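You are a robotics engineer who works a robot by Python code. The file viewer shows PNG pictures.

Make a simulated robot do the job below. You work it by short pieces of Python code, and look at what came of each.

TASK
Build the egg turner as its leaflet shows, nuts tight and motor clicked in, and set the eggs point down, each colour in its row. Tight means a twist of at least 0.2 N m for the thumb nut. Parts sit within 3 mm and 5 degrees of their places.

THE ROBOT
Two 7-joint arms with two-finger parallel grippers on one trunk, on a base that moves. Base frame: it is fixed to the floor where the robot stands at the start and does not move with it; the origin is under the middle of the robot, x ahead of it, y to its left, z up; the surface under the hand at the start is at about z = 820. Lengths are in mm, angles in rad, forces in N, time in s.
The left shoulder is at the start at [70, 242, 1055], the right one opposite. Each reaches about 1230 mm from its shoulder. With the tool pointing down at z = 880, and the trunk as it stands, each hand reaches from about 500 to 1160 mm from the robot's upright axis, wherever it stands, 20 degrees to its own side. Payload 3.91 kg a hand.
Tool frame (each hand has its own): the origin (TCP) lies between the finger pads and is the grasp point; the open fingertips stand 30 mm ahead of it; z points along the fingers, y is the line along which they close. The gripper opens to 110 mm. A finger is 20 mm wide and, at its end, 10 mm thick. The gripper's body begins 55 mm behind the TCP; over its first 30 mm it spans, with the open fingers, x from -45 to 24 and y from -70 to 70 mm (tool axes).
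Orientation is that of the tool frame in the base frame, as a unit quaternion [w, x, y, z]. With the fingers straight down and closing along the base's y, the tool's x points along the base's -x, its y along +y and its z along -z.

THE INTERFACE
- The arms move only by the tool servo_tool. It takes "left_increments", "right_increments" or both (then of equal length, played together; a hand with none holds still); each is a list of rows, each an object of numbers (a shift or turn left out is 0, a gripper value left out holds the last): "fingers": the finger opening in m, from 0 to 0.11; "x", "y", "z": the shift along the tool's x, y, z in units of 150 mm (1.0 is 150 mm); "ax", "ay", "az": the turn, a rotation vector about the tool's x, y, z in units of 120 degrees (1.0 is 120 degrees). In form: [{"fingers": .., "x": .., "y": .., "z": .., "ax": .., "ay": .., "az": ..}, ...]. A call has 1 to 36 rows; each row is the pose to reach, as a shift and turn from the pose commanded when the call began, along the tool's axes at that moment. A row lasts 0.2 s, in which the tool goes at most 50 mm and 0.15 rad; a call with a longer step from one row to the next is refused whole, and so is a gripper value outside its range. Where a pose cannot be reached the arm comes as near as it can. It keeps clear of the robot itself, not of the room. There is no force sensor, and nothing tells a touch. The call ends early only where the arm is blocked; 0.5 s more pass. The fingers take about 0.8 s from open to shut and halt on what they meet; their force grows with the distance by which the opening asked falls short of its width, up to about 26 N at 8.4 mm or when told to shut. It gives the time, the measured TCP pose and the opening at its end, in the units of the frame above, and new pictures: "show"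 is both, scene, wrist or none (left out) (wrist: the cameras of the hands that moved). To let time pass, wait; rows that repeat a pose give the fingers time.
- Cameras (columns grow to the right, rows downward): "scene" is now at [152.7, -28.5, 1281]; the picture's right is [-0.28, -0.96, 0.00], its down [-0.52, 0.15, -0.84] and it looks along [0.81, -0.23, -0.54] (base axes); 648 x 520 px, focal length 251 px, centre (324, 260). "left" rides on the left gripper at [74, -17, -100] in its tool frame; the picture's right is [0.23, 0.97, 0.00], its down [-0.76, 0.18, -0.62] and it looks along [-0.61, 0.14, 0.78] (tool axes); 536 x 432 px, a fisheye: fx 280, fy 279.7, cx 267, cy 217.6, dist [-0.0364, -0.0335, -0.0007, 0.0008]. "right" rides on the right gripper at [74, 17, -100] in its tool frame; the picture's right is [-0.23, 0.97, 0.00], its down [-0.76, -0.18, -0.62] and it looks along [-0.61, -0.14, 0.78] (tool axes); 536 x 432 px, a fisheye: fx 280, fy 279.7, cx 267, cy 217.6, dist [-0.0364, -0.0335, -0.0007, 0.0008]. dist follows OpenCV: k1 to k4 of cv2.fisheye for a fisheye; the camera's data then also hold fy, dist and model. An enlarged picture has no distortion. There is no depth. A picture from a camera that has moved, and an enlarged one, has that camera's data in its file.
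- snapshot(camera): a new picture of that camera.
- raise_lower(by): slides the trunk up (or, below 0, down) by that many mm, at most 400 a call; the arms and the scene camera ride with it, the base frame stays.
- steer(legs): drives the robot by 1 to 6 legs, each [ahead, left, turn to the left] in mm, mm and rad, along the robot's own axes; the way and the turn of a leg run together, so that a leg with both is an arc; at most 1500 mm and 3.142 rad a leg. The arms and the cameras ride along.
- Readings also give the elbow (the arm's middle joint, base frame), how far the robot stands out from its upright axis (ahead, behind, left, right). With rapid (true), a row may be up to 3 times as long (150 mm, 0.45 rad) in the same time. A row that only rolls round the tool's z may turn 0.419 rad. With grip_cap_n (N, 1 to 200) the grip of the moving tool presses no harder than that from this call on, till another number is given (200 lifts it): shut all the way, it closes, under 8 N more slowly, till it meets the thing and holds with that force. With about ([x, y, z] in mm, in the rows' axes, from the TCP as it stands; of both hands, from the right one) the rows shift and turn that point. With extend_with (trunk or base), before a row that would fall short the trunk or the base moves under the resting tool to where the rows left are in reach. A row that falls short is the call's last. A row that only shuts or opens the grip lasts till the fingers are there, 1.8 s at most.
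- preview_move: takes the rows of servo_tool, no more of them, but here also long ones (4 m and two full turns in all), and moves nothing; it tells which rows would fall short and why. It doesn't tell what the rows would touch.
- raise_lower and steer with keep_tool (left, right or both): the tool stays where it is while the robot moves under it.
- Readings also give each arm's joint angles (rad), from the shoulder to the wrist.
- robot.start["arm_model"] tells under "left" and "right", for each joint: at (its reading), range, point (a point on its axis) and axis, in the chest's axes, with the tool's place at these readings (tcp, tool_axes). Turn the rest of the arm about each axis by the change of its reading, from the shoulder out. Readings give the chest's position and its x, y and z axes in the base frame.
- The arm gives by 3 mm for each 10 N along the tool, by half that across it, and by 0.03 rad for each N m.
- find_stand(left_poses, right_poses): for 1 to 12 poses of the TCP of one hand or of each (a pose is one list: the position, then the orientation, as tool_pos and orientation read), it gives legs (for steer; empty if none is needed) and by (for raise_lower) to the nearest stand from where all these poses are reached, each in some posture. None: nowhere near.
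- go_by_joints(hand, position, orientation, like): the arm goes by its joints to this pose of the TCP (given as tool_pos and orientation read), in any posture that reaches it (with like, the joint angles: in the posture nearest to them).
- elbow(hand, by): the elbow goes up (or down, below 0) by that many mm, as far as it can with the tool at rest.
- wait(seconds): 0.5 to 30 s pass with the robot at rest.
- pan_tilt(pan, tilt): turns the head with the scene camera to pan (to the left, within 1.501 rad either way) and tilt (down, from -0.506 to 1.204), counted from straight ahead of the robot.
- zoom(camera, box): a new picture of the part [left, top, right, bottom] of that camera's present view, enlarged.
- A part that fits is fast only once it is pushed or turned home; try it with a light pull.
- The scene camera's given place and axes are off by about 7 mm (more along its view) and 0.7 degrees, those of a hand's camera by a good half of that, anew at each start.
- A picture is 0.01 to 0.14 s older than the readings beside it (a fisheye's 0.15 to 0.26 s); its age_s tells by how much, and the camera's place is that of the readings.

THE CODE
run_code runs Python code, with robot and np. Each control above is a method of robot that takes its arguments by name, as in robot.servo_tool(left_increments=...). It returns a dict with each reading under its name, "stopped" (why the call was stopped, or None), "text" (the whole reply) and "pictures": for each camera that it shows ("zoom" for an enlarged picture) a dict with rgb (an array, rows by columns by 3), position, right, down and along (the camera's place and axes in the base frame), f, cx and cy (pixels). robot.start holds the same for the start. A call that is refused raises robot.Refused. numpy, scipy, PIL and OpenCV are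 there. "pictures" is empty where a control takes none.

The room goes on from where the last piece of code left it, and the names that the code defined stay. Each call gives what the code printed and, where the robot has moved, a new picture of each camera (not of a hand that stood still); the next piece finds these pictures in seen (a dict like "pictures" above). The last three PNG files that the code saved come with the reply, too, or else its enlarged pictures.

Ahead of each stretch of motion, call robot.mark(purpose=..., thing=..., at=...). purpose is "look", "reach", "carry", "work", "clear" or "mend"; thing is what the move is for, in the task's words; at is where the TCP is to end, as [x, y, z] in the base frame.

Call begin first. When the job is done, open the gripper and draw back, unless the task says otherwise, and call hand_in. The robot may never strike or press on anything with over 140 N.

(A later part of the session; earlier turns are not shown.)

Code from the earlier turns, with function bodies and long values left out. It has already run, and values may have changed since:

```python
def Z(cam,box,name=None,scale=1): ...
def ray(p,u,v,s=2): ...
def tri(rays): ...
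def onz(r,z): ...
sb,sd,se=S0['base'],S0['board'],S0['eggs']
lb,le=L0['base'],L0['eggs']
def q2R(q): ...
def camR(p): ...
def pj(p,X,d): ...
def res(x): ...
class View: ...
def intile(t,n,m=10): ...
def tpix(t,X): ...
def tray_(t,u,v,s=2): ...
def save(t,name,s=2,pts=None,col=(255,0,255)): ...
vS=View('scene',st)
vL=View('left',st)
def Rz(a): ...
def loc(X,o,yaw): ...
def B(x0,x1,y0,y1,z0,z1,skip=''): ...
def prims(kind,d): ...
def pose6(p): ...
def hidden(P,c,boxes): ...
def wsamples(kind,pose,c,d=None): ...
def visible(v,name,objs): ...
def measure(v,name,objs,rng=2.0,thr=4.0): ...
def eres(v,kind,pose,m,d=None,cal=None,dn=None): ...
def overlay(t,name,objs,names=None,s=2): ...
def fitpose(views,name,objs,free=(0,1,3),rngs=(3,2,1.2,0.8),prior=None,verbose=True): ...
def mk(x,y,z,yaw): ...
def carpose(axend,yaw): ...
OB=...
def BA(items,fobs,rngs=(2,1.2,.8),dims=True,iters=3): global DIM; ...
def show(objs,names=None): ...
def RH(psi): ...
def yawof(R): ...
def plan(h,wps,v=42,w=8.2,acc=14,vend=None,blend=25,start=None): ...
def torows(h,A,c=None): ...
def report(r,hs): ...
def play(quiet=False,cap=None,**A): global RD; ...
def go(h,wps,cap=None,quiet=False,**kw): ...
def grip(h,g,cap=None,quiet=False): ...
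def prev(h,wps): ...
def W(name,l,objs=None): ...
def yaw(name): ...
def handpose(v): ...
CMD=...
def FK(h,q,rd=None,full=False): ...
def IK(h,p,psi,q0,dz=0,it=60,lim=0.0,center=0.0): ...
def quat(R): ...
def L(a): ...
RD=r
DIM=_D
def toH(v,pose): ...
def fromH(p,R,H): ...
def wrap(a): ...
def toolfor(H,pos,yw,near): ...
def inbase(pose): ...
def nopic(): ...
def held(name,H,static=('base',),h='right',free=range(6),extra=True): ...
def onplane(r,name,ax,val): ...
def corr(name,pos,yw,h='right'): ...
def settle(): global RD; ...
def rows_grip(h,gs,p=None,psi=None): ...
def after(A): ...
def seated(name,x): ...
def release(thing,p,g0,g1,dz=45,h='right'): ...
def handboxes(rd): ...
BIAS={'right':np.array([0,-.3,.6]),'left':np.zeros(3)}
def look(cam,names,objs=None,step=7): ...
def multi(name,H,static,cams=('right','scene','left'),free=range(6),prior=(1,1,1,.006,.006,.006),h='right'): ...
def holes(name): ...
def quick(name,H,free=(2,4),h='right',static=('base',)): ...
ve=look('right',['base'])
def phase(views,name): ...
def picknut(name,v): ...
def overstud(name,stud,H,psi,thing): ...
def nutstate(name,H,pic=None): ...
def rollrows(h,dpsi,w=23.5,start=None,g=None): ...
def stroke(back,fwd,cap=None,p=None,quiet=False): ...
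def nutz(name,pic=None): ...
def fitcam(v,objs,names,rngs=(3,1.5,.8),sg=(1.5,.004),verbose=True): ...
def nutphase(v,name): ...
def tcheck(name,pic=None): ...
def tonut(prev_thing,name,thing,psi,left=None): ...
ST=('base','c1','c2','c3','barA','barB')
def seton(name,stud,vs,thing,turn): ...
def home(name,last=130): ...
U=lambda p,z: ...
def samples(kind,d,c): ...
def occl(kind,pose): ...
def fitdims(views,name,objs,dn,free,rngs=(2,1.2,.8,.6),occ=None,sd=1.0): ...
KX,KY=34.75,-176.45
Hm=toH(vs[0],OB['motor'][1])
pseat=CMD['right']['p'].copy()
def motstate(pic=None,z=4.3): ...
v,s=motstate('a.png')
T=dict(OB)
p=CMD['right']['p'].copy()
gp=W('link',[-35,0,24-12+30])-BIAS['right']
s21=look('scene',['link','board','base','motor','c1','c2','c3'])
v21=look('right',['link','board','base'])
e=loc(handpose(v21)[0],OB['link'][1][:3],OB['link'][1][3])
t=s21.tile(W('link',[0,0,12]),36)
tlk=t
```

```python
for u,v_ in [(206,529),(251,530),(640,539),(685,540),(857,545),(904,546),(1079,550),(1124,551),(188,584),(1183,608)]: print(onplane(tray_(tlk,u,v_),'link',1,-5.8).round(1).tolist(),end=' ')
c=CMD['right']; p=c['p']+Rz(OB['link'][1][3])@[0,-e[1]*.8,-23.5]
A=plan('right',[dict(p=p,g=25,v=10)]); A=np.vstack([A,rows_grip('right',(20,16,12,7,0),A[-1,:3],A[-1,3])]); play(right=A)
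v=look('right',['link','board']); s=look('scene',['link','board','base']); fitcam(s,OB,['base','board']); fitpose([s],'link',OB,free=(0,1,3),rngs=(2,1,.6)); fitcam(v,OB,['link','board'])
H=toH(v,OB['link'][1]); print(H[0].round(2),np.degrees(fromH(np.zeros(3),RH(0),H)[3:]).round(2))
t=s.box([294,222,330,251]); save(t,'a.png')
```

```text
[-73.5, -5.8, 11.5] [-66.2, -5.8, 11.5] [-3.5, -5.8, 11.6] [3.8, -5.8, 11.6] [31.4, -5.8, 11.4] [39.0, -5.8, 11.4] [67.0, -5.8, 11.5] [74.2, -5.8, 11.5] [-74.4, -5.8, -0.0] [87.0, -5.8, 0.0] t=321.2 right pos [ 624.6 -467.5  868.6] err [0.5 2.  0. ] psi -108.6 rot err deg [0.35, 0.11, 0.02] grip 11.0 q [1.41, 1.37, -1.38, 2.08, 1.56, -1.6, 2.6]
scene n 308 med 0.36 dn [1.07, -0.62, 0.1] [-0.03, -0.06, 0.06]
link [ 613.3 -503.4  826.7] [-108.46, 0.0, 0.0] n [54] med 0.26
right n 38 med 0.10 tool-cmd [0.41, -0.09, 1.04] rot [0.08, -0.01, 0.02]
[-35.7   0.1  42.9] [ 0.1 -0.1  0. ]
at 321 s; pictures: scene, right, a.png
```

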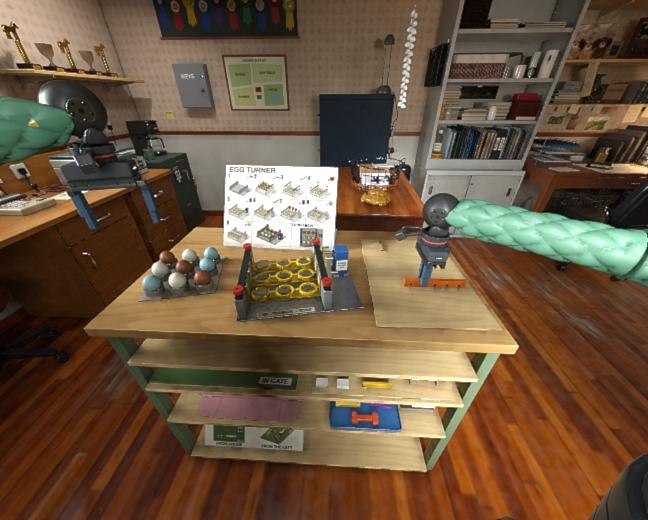

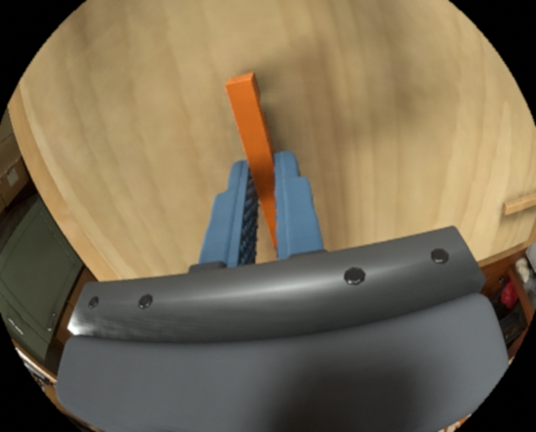

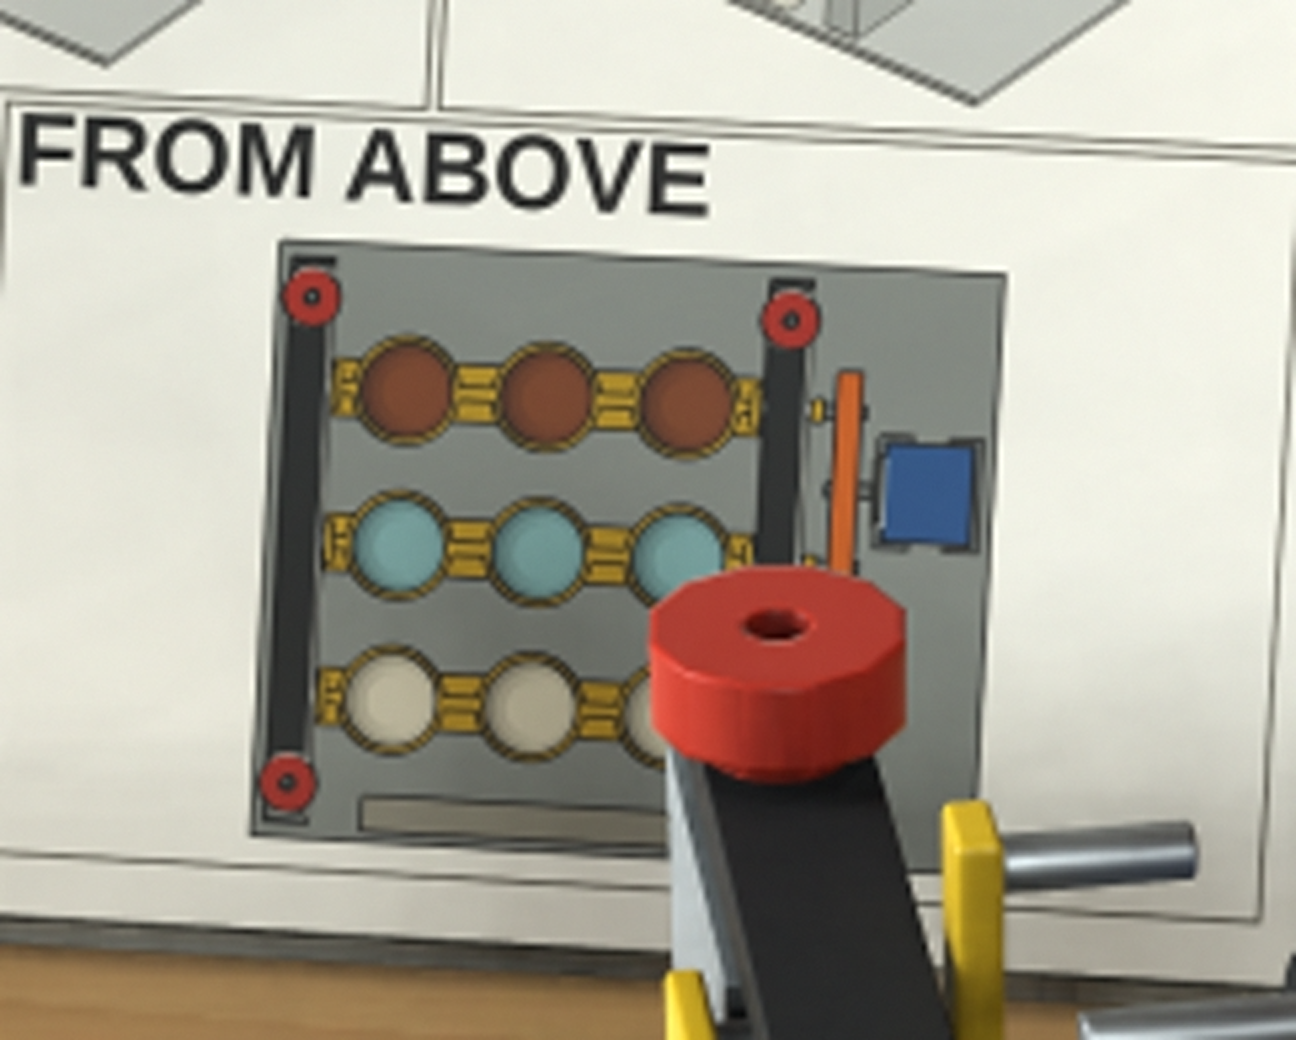

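```python
p,psi=toolfor(H,W('base',[-0.2,-138,89]),yaw('base'),0); p-=BIAS['right']; c=CMD['right']
robot.mark(purpose='carry',thing='orange link',at=L(p-[0,0,17]))
go('right',[dict(dz=20,v=14,b=8),dict(p=np.r_[c['p'][:2],982],b=35),dict(p=np.r_[p[:2],982],psi=psi,b=16),dict(p=p,v=12)]); settle()
vs=multi('link',H,ST+('motor',),cams=('right','scene'))
for k in('c1','c2','c3'):
    T=dict(OB); fitpose(vs,k,T,free=(1,5),rngs=(2,1,.6),verbose=False); OB[k]=T[k]; print(k,inbase(OB[k][1]),'pin',loc(W(k,[138,0,68.9]),OB['base'][1][:3],OB['base'][1][3]))
overlay(vs[1].tile(W('base',[0,-138,85]),36),'a.png',OB,['link'])
```

```text
t=326.0 right pos [ 699.1 -215.3  952.4] err [ 1.1 -0.   0.5] psi -7.6 rot err deg [-0.1, 0.24, 0.06] grip 11.0 q [1.51, 0.88, -1.32, 2.0, 1.62, -1.77, 1.25]
right n 964 med 0.40 tool-cmd [0.11, -0.18, 0.68] rot [0.02, 0.11, 0.05]
scene n 1382 med 0.28 dn [0.7, -0.15, -0.82] [-0.02, -0.03, -0.05]
by grip ([-0.19, -137.83, 89.01], [0.05, 0.03, 0.02])
link [ 733.4 -220.2  909.3] [-7.53, 0.02, 0.01] n [21, 25] med 0.3
by sight ([-0.2, -138.03, 88.62], [0.01, 0.02, 0.01])
c1 ([-70.04, 0.28, 11.82], [-89.84, -0.09, 0.18]) pin [ -69.9 -137.6   80.9]
c2 ([0.01, -0.08, 12.02], [-90.29, -0.24, -0.02]) pin [  -0.7 -137.8   81.5]
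c3 ([69.38, 0.32, 12.0], [-90.0, 0.0, 0.05]) pin [  69.3 -137.7   80.9]
at 327 s; pictures: scene, right, a.png
```

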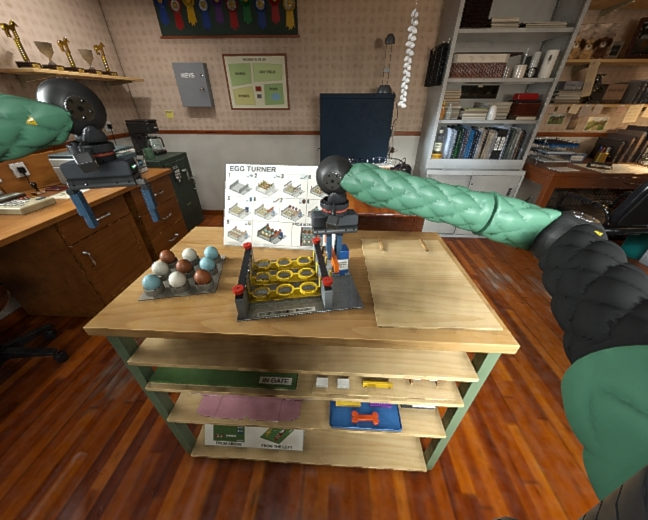

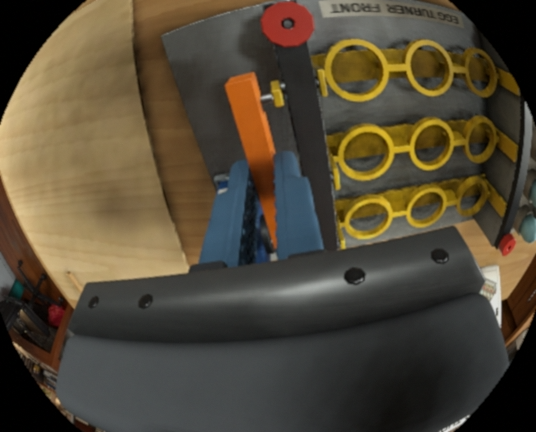

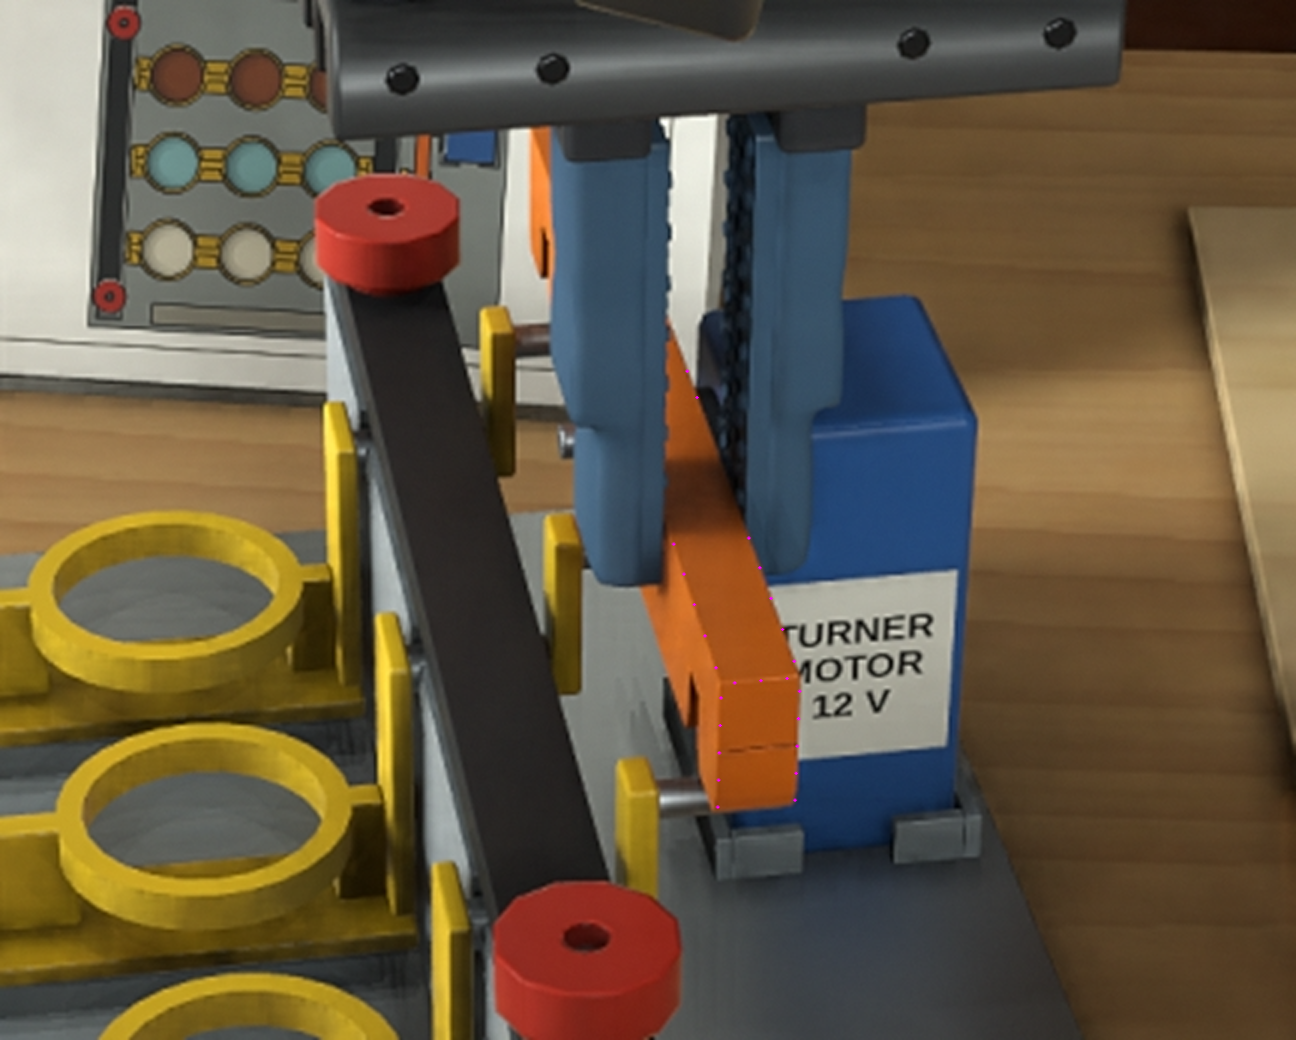

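```python
Hl=toH(vs[0],OB['link'][1])
p,psi=corr('link',W('base',[-0.3,-138,71.0]),yaw('base'))
go('right',[dict(p=p,psi=psi,v=4)]); settle()
vs=multi('link',Hl,ST+('motor',),cams=('right','scene'))
save(vs[1].tile(W('base',[0,-138,85]),36),'a.png')
```

```text
t=327.9 right pos [ 698.7 -215.1  934.5] err [0.7 0.1 0.2] psi -7.6 rot err deg [-0.1, 0.24, 0.06] grip 11.0 q [1.49, 0.89, -1.33, 2.0, 1.59, -1.75, 1.25]
right n 853 med 0.35 tool-cmd [0.26, -0.53, 0.87] rot [0.01, 0.18, 0.05]
scene n 1360 med 0.27 dn [0.41, 0.21, -1.0] [0.0, -0.01, -0.04]
by grip ([-0.17, -138.35, 71.15], [-0.01, 0.09, -0.01])
link [ 733.4 -220.6  891.5] [-7.54, 0.05, -0.03] n [20, 26] med 0.4
by sight ([-0.14, -138.43, 70.85], [-0.0, 0.05, -0.03])
at 328 s; pictures: scene, right, a.png
```

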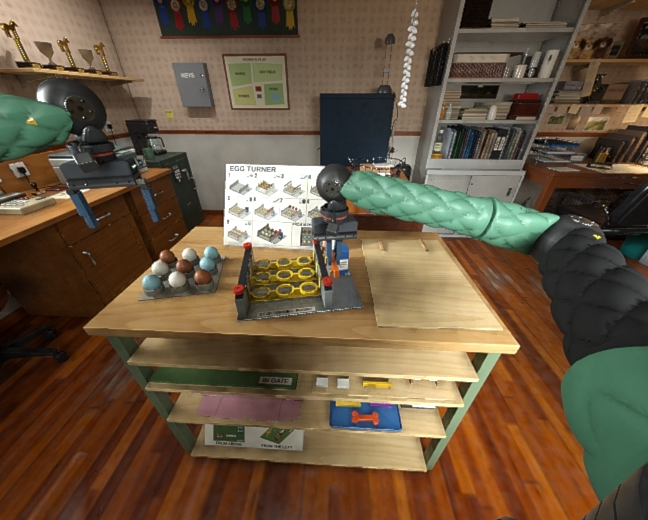

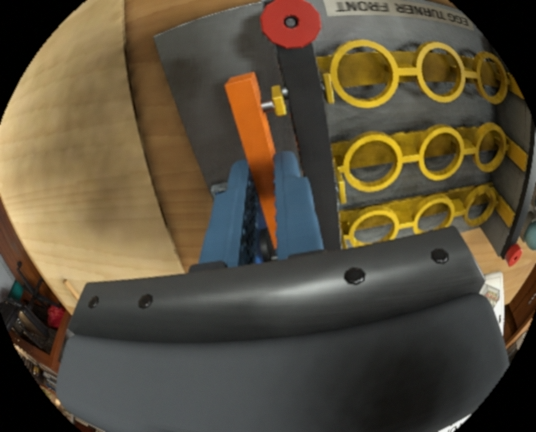

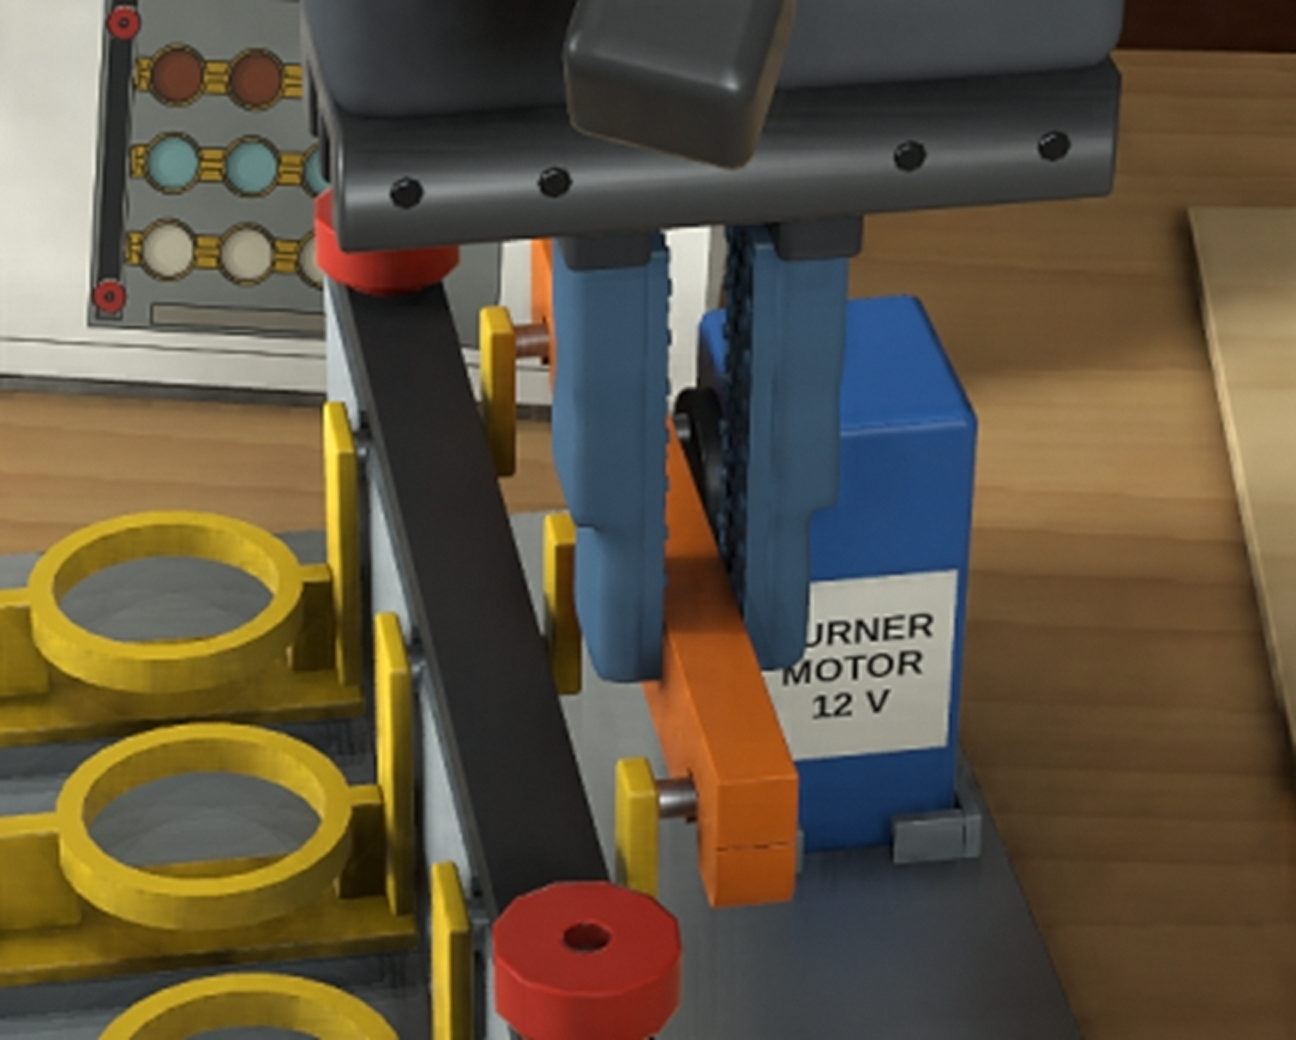

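```python
p=CMD['right']['p'].copy(); park=np.array([690,-390,1050.])
robot.mark(purpose='clear',thing='orange link',at=L(park))
A=rows_grip('right',[8,13,18,23],p+[0,0.3,-0.3]); A=np.vstack([A,plan('right',[dict(dz=55,g=26,v=16,b=25),dict(p=park,g=70)],start=after(A))]); play(right=A); settle()
s=look('scene',['link','base','motor','c1','c2','c3','barA','barB']); fitcam(s,OB,ST); v=look('right',['link','base','motor','c1','c2','c3']); fitcam(v,OB,ST+('motor',))
fitpose([s,v],'link',OB,free=range(6),rngs=(2,1,.6)); print(inbase(OB['link'][1]))
save(v.tile(W('base',[0,-138,80]),40),'a.png')
lE=look('left',['base','c1','c2','c3']); fitcam(lE,OB,ST,sg=(3,.004)); sE=s
tE=lE.box([145,65,320,245]); save(tE,'b.png')
```

```text
t=333.5 right pos [ 689.7 -390.9 1049.3] err [-0.3 -0.9 -0.7] psi -7.6 rot err deg [0.01, 0.11, 0.18] grip 69.9 q [1.6, 1.12, -1.25, 1.93, 1.71, -1.89, 0.96]
scene n 1334 med 0.29 dn [0.38, 0.11, -1.1] [-0.0, -0.01, -0.03]
right n 970 med 0.40 tool-cmd [-0.57, -0.76, 1.38] rot [0.02, -0.03, 0.12]
link [ 733.  -219.8  892. ] [-7.62, -0.15, 1.03] n [63, 63] med 0.3
([-0.64, -137.73, 71.34], [-0.08, -0.15, 1.03])
left n 898 med 0.34 tool-cmd [-0.79, 1.17, 1.88] rot [0.12, 0.04, -0.03]
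at 334 s; pictures: scene, right, a.png, b.png
```

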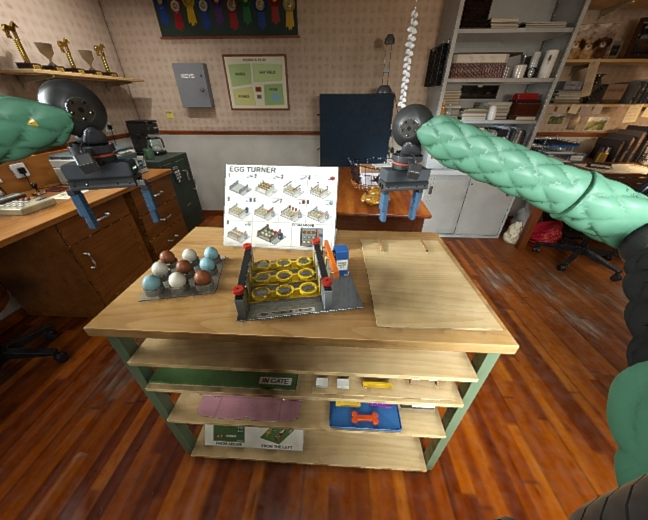

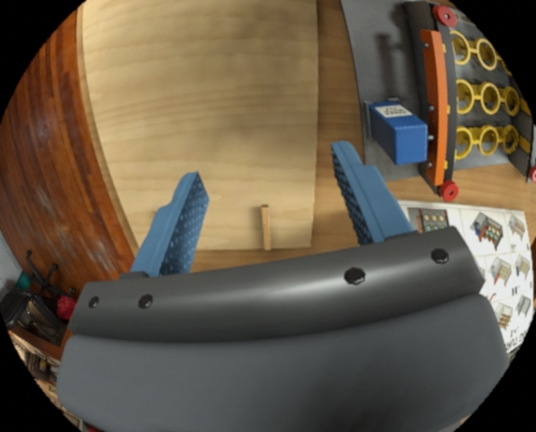

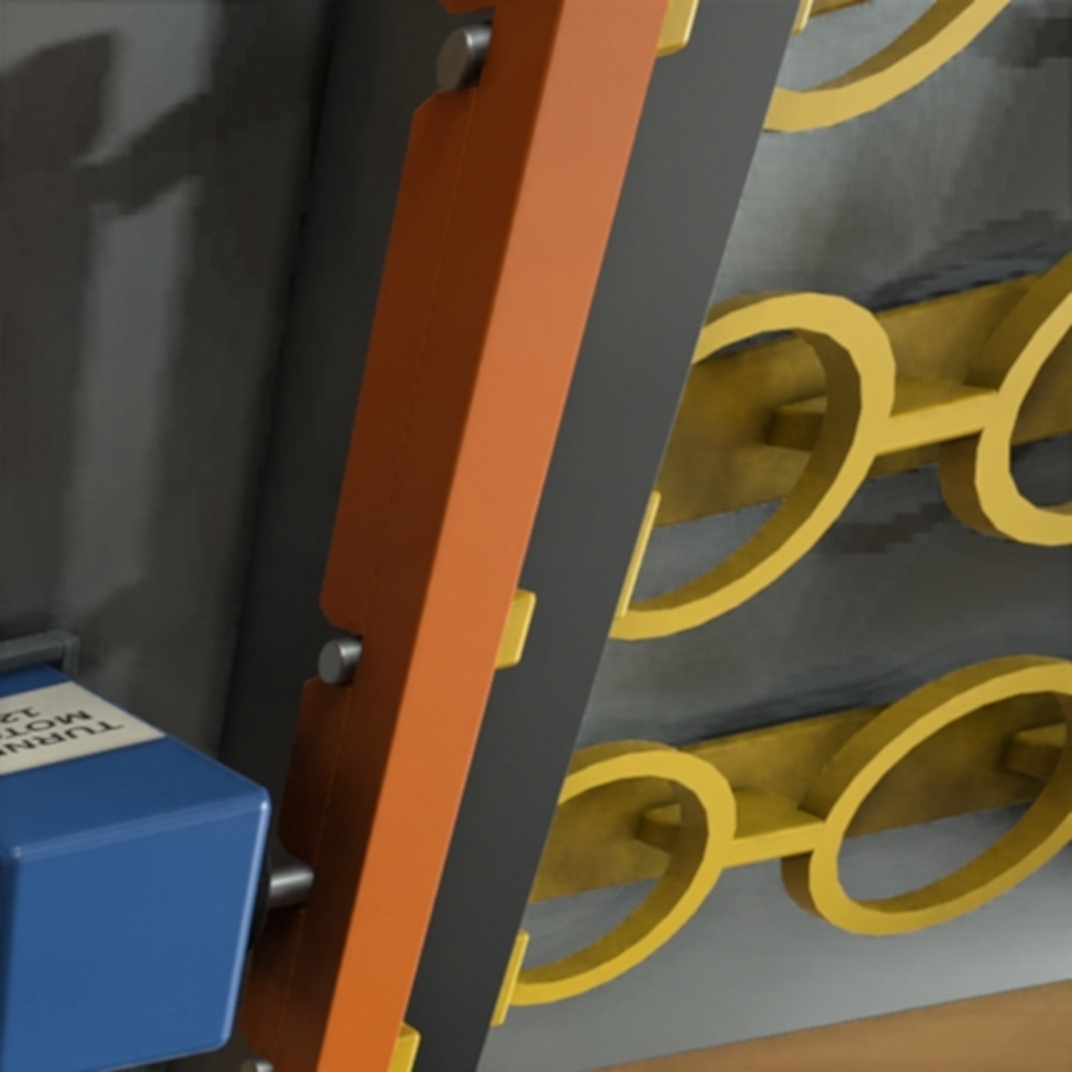

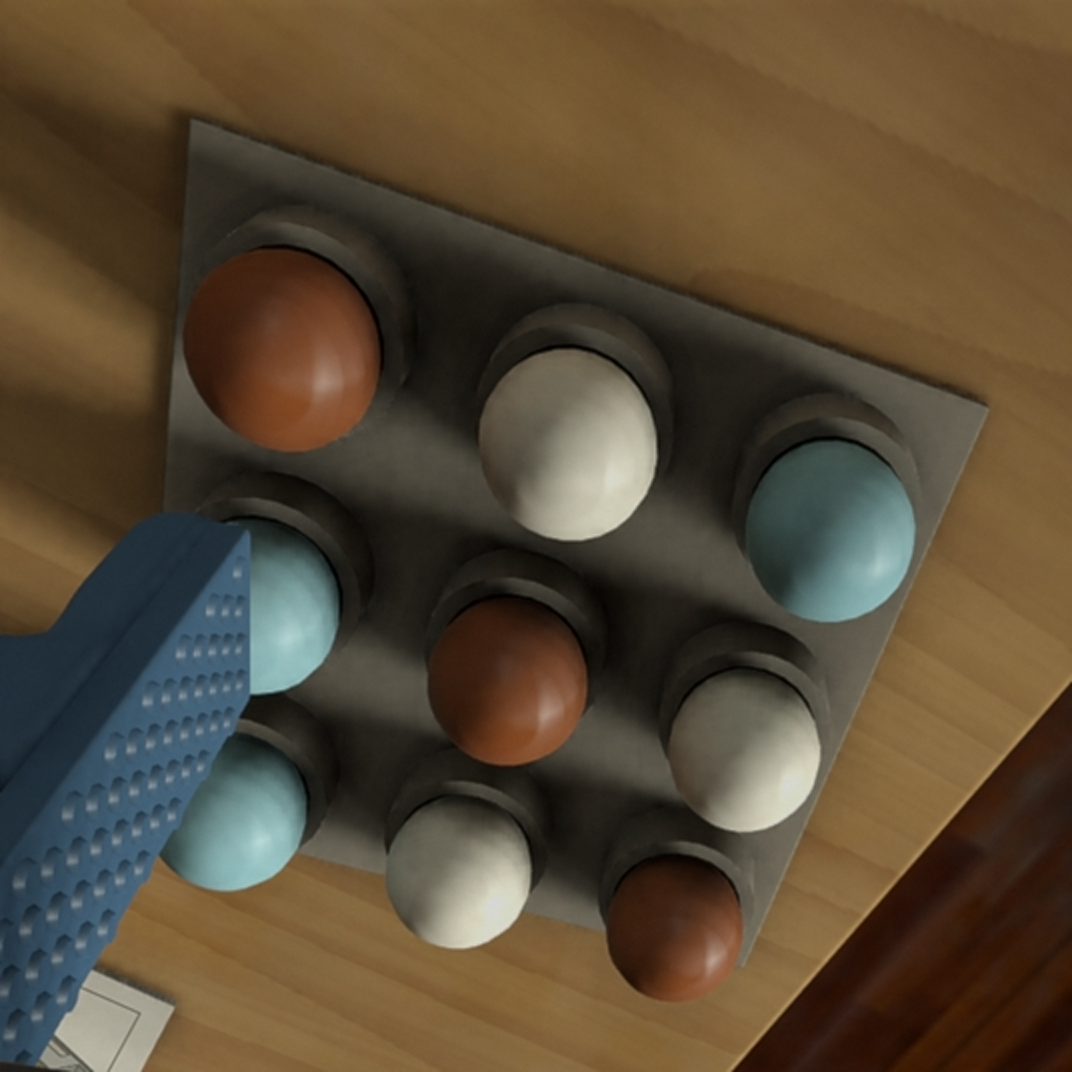

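```python
_samples2=samples; _occl2=occl
DIM.update(eR=21.5,e1=26.,e2=31.)
def samples(kind,d,c):
    if kind!='egg': return _samples2(kind,d,c)
    P=[];T=[];K=[]; a=(np.arange(48)+.5)/48*2*np.pi
    for sgn,h in((1,d['e1']),(-1,d['e2'])):
        S=np.array([d['eR'],d['eR'],h]); cc=c/S; D_=np.linalg.norm(cc); w=cc/D_; e1=np.cross([0,0,1.],w); e1/=np.linalg.norm(e1); e2=np.cross(w,e1)
        p=(w/D_+np.sqrt(1-1/D_**2)*(np.outer(np.cos(a),e1)+np.outer(np.sin(a),e2)))*S; t=(np.outer(-np.sin(a),e1)+np.outer(np.cos(a),e2))*S
        P.append(p);T.append(t/np.linalg.norm(t,axis=1)[:,None]);K.append((sgn*p[:,2]>0)&(p[:,2]>-13))
    return np.vstack(P),np.vstack(T),np.concatenate(K)
def occl(kind,pose): return [] if kind=='egg' else _occl2(kind,pose)
_visible=visible
def visible(v,name,objs):
    P,T,K=_visible(v,name,objs); c,_=v.pose()
    for k,(kk,pp) in objs.items():
        if kk=='egg' and k!=name:
            S=np.array([22.5,22.5,28.]); a=(P-pp[:3])/S; d=(c-pp[:3])/S-a; t=np.clip(-(a*d).sum(1)/(d*d).sum(1),0,1); K=K&(np.linalg.norm(a+d*t[:,None],axis=1)>1)
    return P,T,K
pix={'brown1':((283,350),(861,566)),'white1':((568,444),(560,597)),'blue1':((830,530),(248,630)),'blue2':((255,604),(918,412)),'brown2':((507,680),(640,440)),'white2':((744,750),(353,468)),'blue3':((232,812),(968,281)),'white3':((458,871),(709,305)),'brown3':((674,928),(443,328))}
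for k,(a,b) in pix.items():
    X,e=tri([tray_(tE,*a),tray_(se,*b)]); OB[k]=('egg',np.r_[X,0,0,0]); print(k,X,e)
EG=list(pix)
for vv in (lE,sE): vv.cover([OB[k][1][:3]+d for k in EG for d in([0,0,27],[22,0,0],[-22,0,0],[0,22,0],[0,-22,0])])
vS.tiles.append(se); vL.tiles.append(le)
for k in EG:
    DIM.update(eR=21.5,e1=26.,e2=31.); fitdims([lE,sE,vL,ve],k,OB,['eR','e1','e2'],(0,1,2),rngs=(3,2,1,.6),sd=3)
t=sE.tile(OB['brown2'][1][:3],50); overlay(t,'a.png',OB,EG)
```

```text
brown1 [805.2 146.9 857.3] [0.1, 0.1]
white1 [811.7 214.2 857.5] [0.1, 0.1]
blue1 [818.  281.6 857.7] [0.2, 0.2]
blue2 [871.6 140.4 858.2] [0.9, 0.9]
brown2 [878.3 207.2 858.3] [0.3, 0.3]
white2 [885.  274.5 858.4] [0.0, 0.0]
blue3 [940.3 133.8 857.4] [1.1, 1.1]
white3 [945.2 200.3 858.7] [0.4, 0.4]
brown3 [951.4 267.3 859.4] [0.2, 0.2]
brown1 [805.98, 147.12, 857.57] [0.0, 0.0, 0.0] {'eR': 21.26, 'e1': 22.39, 'e2': 30.78} [42, 32, 34, 36] 0.32
white1 [812.6, 214.56, 856.99] [0.0, 0.0, 0.0] {'eR': 21.3, 'e1': 24.14, 'e2': 28.55} [47, 32, 35, 34] 0.35
blue1 [819.26, 282.05, 857.19] [0.0, 0.0, 0.0] {'eR': 21.32, 'e1': 22.91, 'e2': 31.19} [40, 30, 31, 4] 0.36
blue2 [873.47, 140.22, 857.73] [0.0, 0.0, 0.0] {'eR': 21.3, 'e1': 22.6, 'e2': 30.24} [13, 30, 34, 33] 0.4
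brown2 [880.01, 207.75, 857.24] [0.0, 0.0, 0.0] {'eR': 21.22, 'e1': 23.37, 'e2': 29.49} [38, 29, 34, 33] 0.35
white2 [886.7, 275.05, 857.67] [0.0, 0.0, 0.0] {'eR': 21.21, 'e1': 23.03, 'e2': 29.69} [37, 30, 26, 23] 0.3
blue3 [940.9, 133.45, 856.92] [0.0, 0.0, 0.0] {'eR': 21.27, 'e1': 23.2, 'e2': 28.2} [20, 29, 6] 0.18
white3 [947.21, 200.94, 857.75] [0.0, 0.0, 0.0] {'eR': 21.21, 'e1': 22.68, 'e2': 30.24} [34, 29, 14] 0.23
brown3 [953.76, 268.55, 857.05] [0.0, 0.0, 0.0] {'eR': 21.16, 'e1': 24.07, 'e2': 30.93} [30, 29, 32] 0.47
at 334 s; pictures: a.png
```

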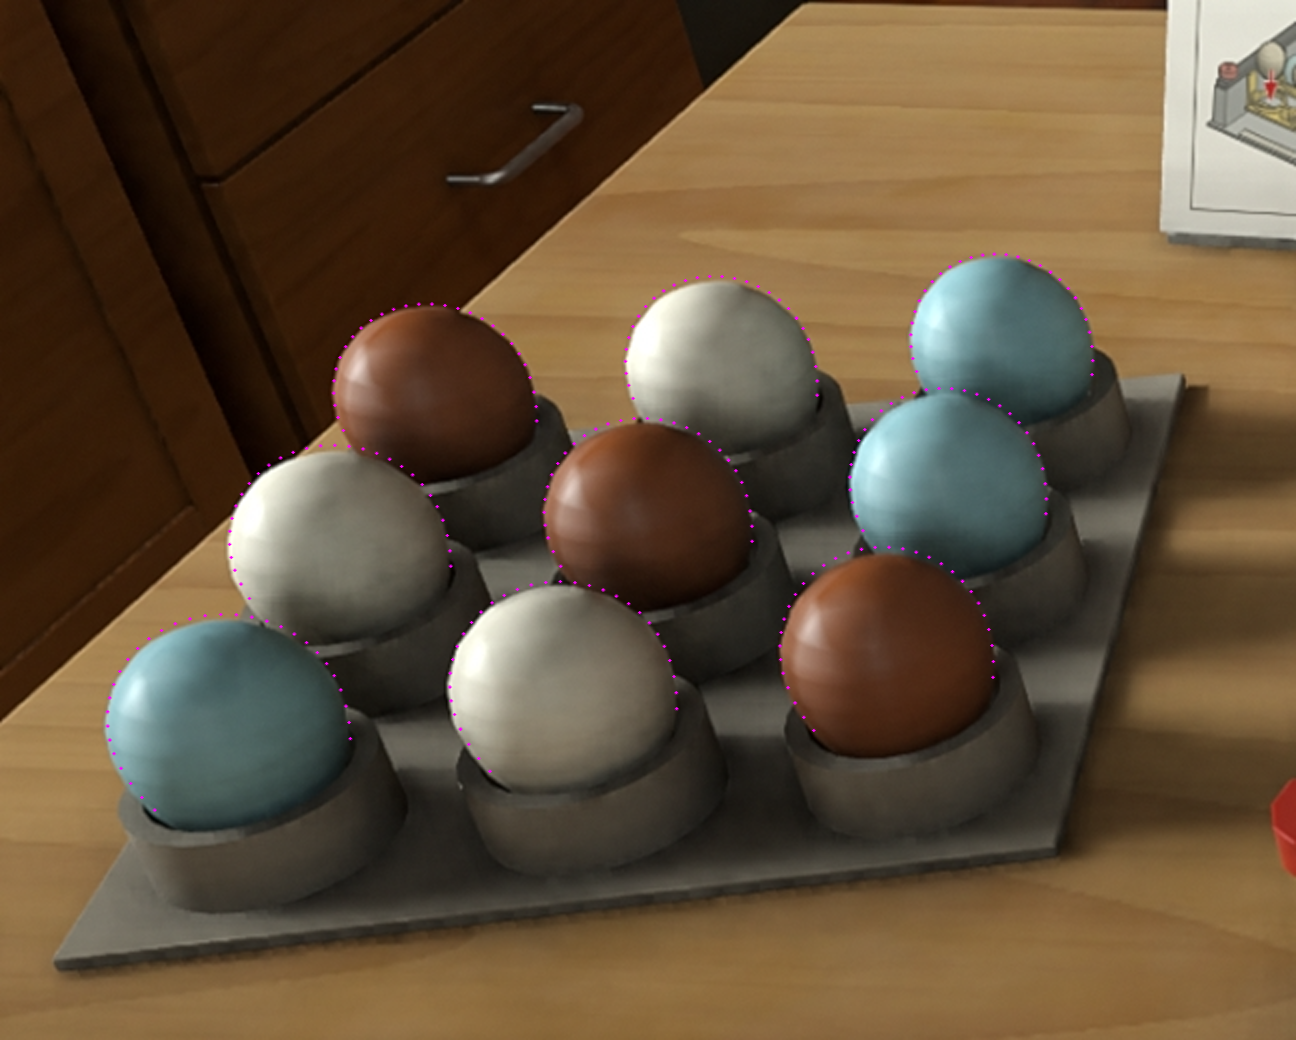

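```python
DIM.update(eR=21.25,e1=23.0,e2=30.)
for k in EG: fitpose([lE,sE,vL,ve],k,OB,free=(0,1,2),rngs=(1,.6),verbose=False)
PSI=yaw('base')+90; BIAS['left']=np.array([-.5,1.5,1.5]); GZ=22.
ring=lambda r,c_: W('base',[{'brown':70,'blue':0,'white':-70}[r]-0.2,c_*64.1,48.7])
seq=[]
for k,c_ in (('brown3',-1),('white1',-1)):
    e_=OB[k][1][:3]+[0,0,GZ]; r_=ring(k[:-1],c_)+[0,0,GZ]; seq+=[(U(e_,985),PSI),(e_,PSI),(U(r_,985),PSI),(r_,PSI)]
print(prev('left',seq)['text'])
gp=OB['brown1'][1][:3]+[0,0,GZ]-BIAS['left']; robot.mark(purpose='reach',thing='brown egg',at=L(gp))
go('left',[dict(p=gp+[0,0,85],psi=PSI,g=54,b=30),dict(p=gp+[0,0,42],v=20)]); settle()
l1=look('left',EG+['base']); fitcam(l1,OB,EG+list(ST),sg=(3,.004)); print(handpose(l1)[0]-OB['brown1'][1][:3])
overlay(l1.box([150,40,400,290]),'a.png',OB,EG)
```

```text
every row is in reach
t=337.3 left pos [806.1 146.  921.2] err [-0.4  0.4  1.4] psi 82.5 rot err deg [0.1, 0.24, 0.15] grip 53.9 q [1.69, 0.69, -1.62, 1.73, -1.48, 1.58, -0.66]
left n 336 med 0.48 tool-cmd [-2.79, 0.95, 2.39] rot [0.22, 0.29, 0.2]
[-2.3 -0.6 64.9]
at 338 s; pictures: scene, left, a.png
```

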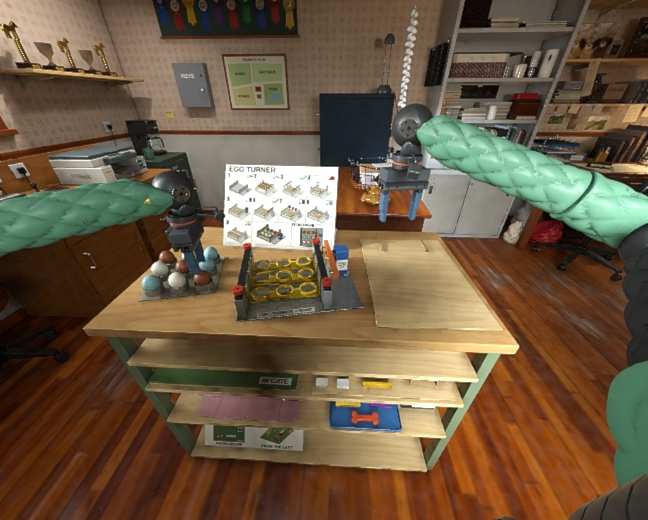

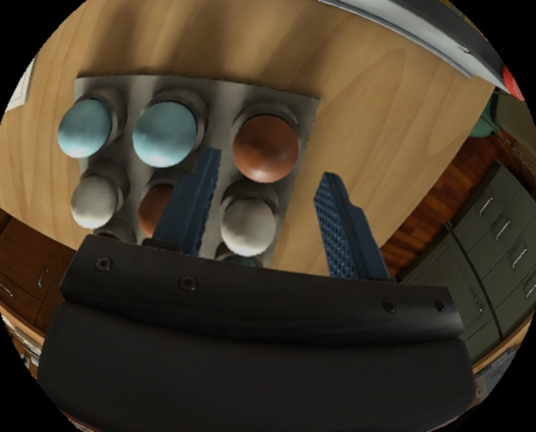

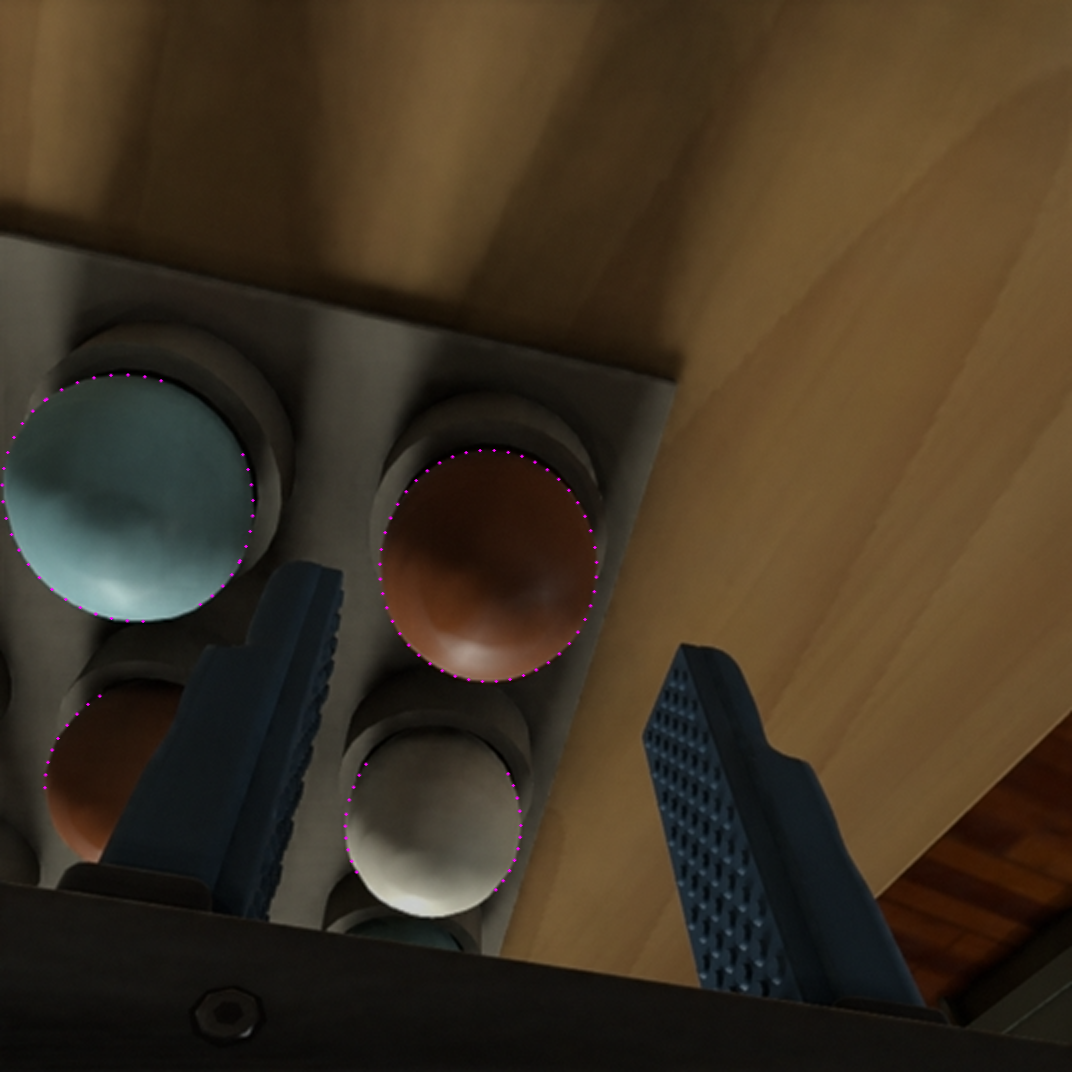

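```python
t=l1.tiles[-1]; tp,tR=handpose(l1); FP=[]
for u,v_ in((341,570),(682,644),(643,735)):
    o,d=tray_(t,u,v_); o=tR.T@(o-tp); d=tR.T@d; FP.append(o+d*(30.07-o[2])/d[2]); print(FP[-1].round(2))
print('mid y',(FP[0][1]+FP[1][1])/2,'mid x',(FP[1][0]+FP[2][0])/2,'half gap',(FP[1][1]-FP[0][1])/2, 'egg in tool',(tR.T@(OB['brown1'][1][:3]-tp)).round(2))
s=look('scene',EG+['base']); fitcam(s,OB,EG+['base']); t=s.tile(tp+[0,0,-25],20)
save(t,'a.png',2,np.array([tp+tR@[a*9.7,b*27.85,30.07] for a in(-1,1) for b in(-1,1)]))
```

```text
[  9.8 -28.5  30.1]
[ 9.6 27.9 30.1]
[-9.2 27.7 30.1]
mid y -0.30984161716805936 mid x 0.15881895705853566 half gap 28.205488227568452 egg in tool [-0.6 -2.6 64.9]
scene n 405 med 0.29 dn [0.99, -1.37, 0.33] [-0.07, -0.07, -0.06]
at 338 s; pictures: a.png
```

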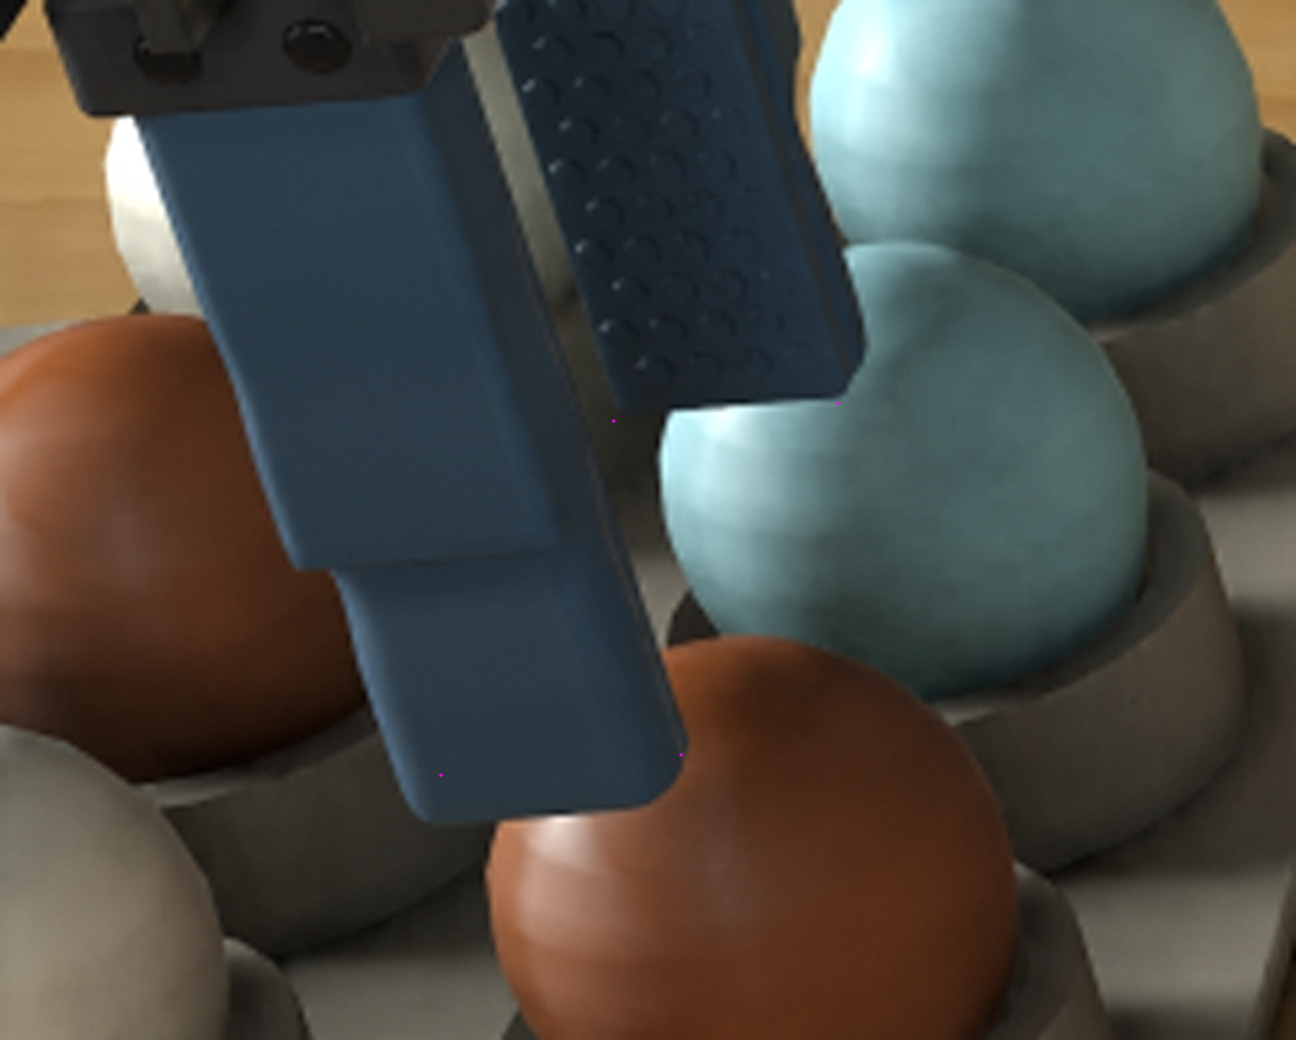

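```python
BT=np.array([-2.5,0.9,2.4]); BIAS['left']=BT.copy()
def closeegg(k):
    c=CMD['left']; play(left=np.array([np.r_[c['p'],c['psi'],0]]),cap=8)
    assert 38<RD['left_gripper_width']<44
    rest=[e for e in EG if e!=k and OB[e][1][1]>100]
    v=look('left',[k]+rest+['base']); fitcam(v,OB,rest+list(ST),sg=(2,.004)); T=dict(OB); fitpose([v],k,T,free=(0,1,2),rngs=(2,1,.6),verbose=False)
    H=toH(v,T[k][1]); print(k,'moved',(T[k][1][:3]-OB[k][1][:3]).round(2).tolist(),'in hand',H[0].round(2).tolist()); OB[k]=T[k]; return H,v
gp=OB['brown1'][1][:3]+[0,0,GZ]-BT
go('left',[dict(p=gp+[0,0,28],psi=PSI,g=53,v=10,b=5),dict(p=gp,g=51,v=10)])
H,v=closeegg('brown1'); overlay(v.box([190,80,350,240]),'a.png',OB,['brown1'],s=1)
```

```text
t=339.2 left pos [806.3 146.9 878.8] err [-2.2  0.7  1.9] psi 82.5 rot err deg [0.15, -0.17, 0.15] grip 52.4 q [1.64, 0.69, -1.65, 1.73, -1.53, 1.52, -0.66]
t=340.5 left pos [807.4 146.  878.8] err [-1.1 -0.2  1.9] psi 82.5 rot err deg [0.01, 0.16, 0.24] grip 42.5 q [1.64, 0.69, -1.65, 1.72, -1.53, 1.53, -0.66]
left n 136 med 0.58 tool-cmd [-2.48, 0.75, 2.54] rot [0.16, 0.34, 0.24]
brown1 moved [0.23, -0.14, 0.18] in hand [0.0, -0.35, 21.96]
at 341 s; pictures: scene, left, a.png
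```

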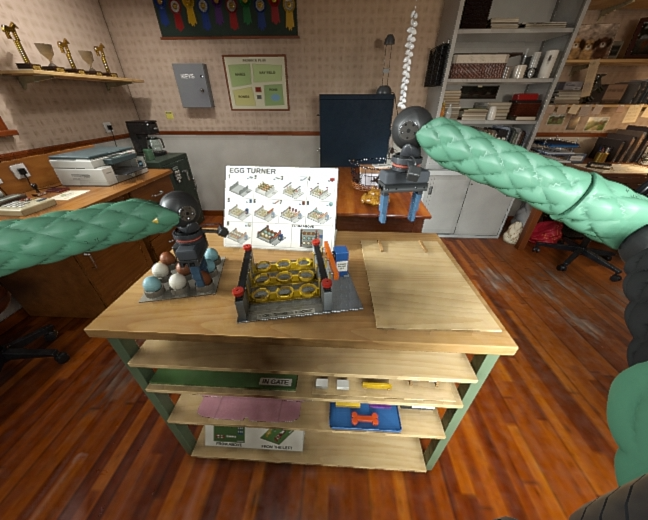

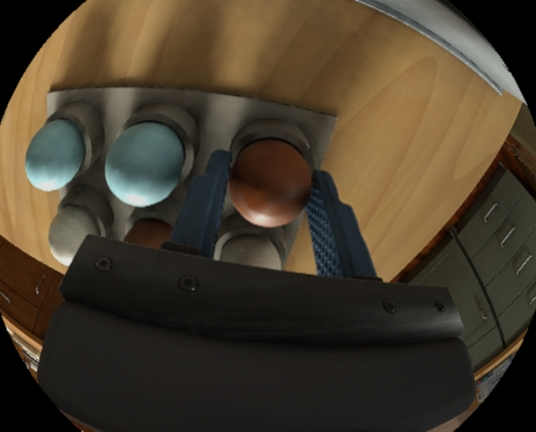

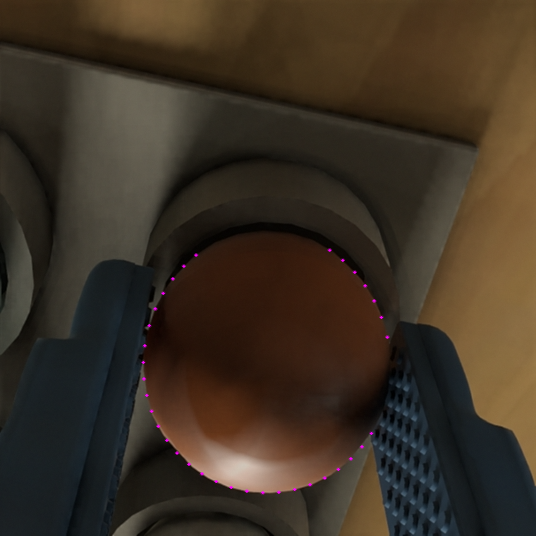

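```python
CAR={'brown':'c3','blue':'c2','white':'c1'}
def ring(col,c_): return W(CAR[col],[-c_*64.1,0,36.7])
BR_=BT.copy()
def carry(k,c_,H,stop=18):
    col=k[:-1]; tgt=ring(col,c_); p=tgt-RH(PSI)@H[0]-BR_; c=CMD['left']
    robot.mark(purpose='carry',thing=col+' egg',at=L(p))
    go('left',[dict(dz=22,v=14,b=8),dict(p=np.r_[c['p'][:2],988],b=36),dict(p=np.r_[p[:2],988],b=30),dict(p=p+[0,0,stop],v=22)],v=40,quiet=True); settle()
    BIAS['left']=BR_; c=CMD['left']; OB[k]=('egg',np.r_[c['p']+BR_+RH(PSI)@H[0],0,0,0])
    v=look('left',[k]+list(ST),step=6); fitcam(v,OB,ST,sg=(2.5,.004)); tp,tR=handpose(v); OB[k]=('egg',np.r_[tp+tR@H[0],0,0,0]); fitpose([v],k,OB,free=(0,1,2),rngs=(2,1,.6),verbose=False)
    print(k,'in hand',toH(v,OB[k][1])[0].round(2).tolist(),'to ring',(tgt-OB[k][1][:3]).round(2).tolist(),'grip',RD['left_gripper_width']); return v,tgt
v,tgt=carry('brown1',-1,H)
s=look('scene',['brown1','base','c3']); fitcam(s,OB,ST); overlay(s.tile(tgt+[0,0,5],25),'a.png',OB,['brown1','c3'])
```

```text
left n 544 med 0.53 tool-cmd [-1.75, 0.44, 2.8] rot [0.06, 0.05, 0.15]
brown1 in hand [-0.1, -0.28, 22.14] to ring [-0.68, 0.32, -18.22] grip 42.5
scene n 1320 med 0.29 dn [0.35, 0.16, -1.11] [0.01, -0.0, -0.04]
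at 345 s; pictures: scene, left, a.png
```

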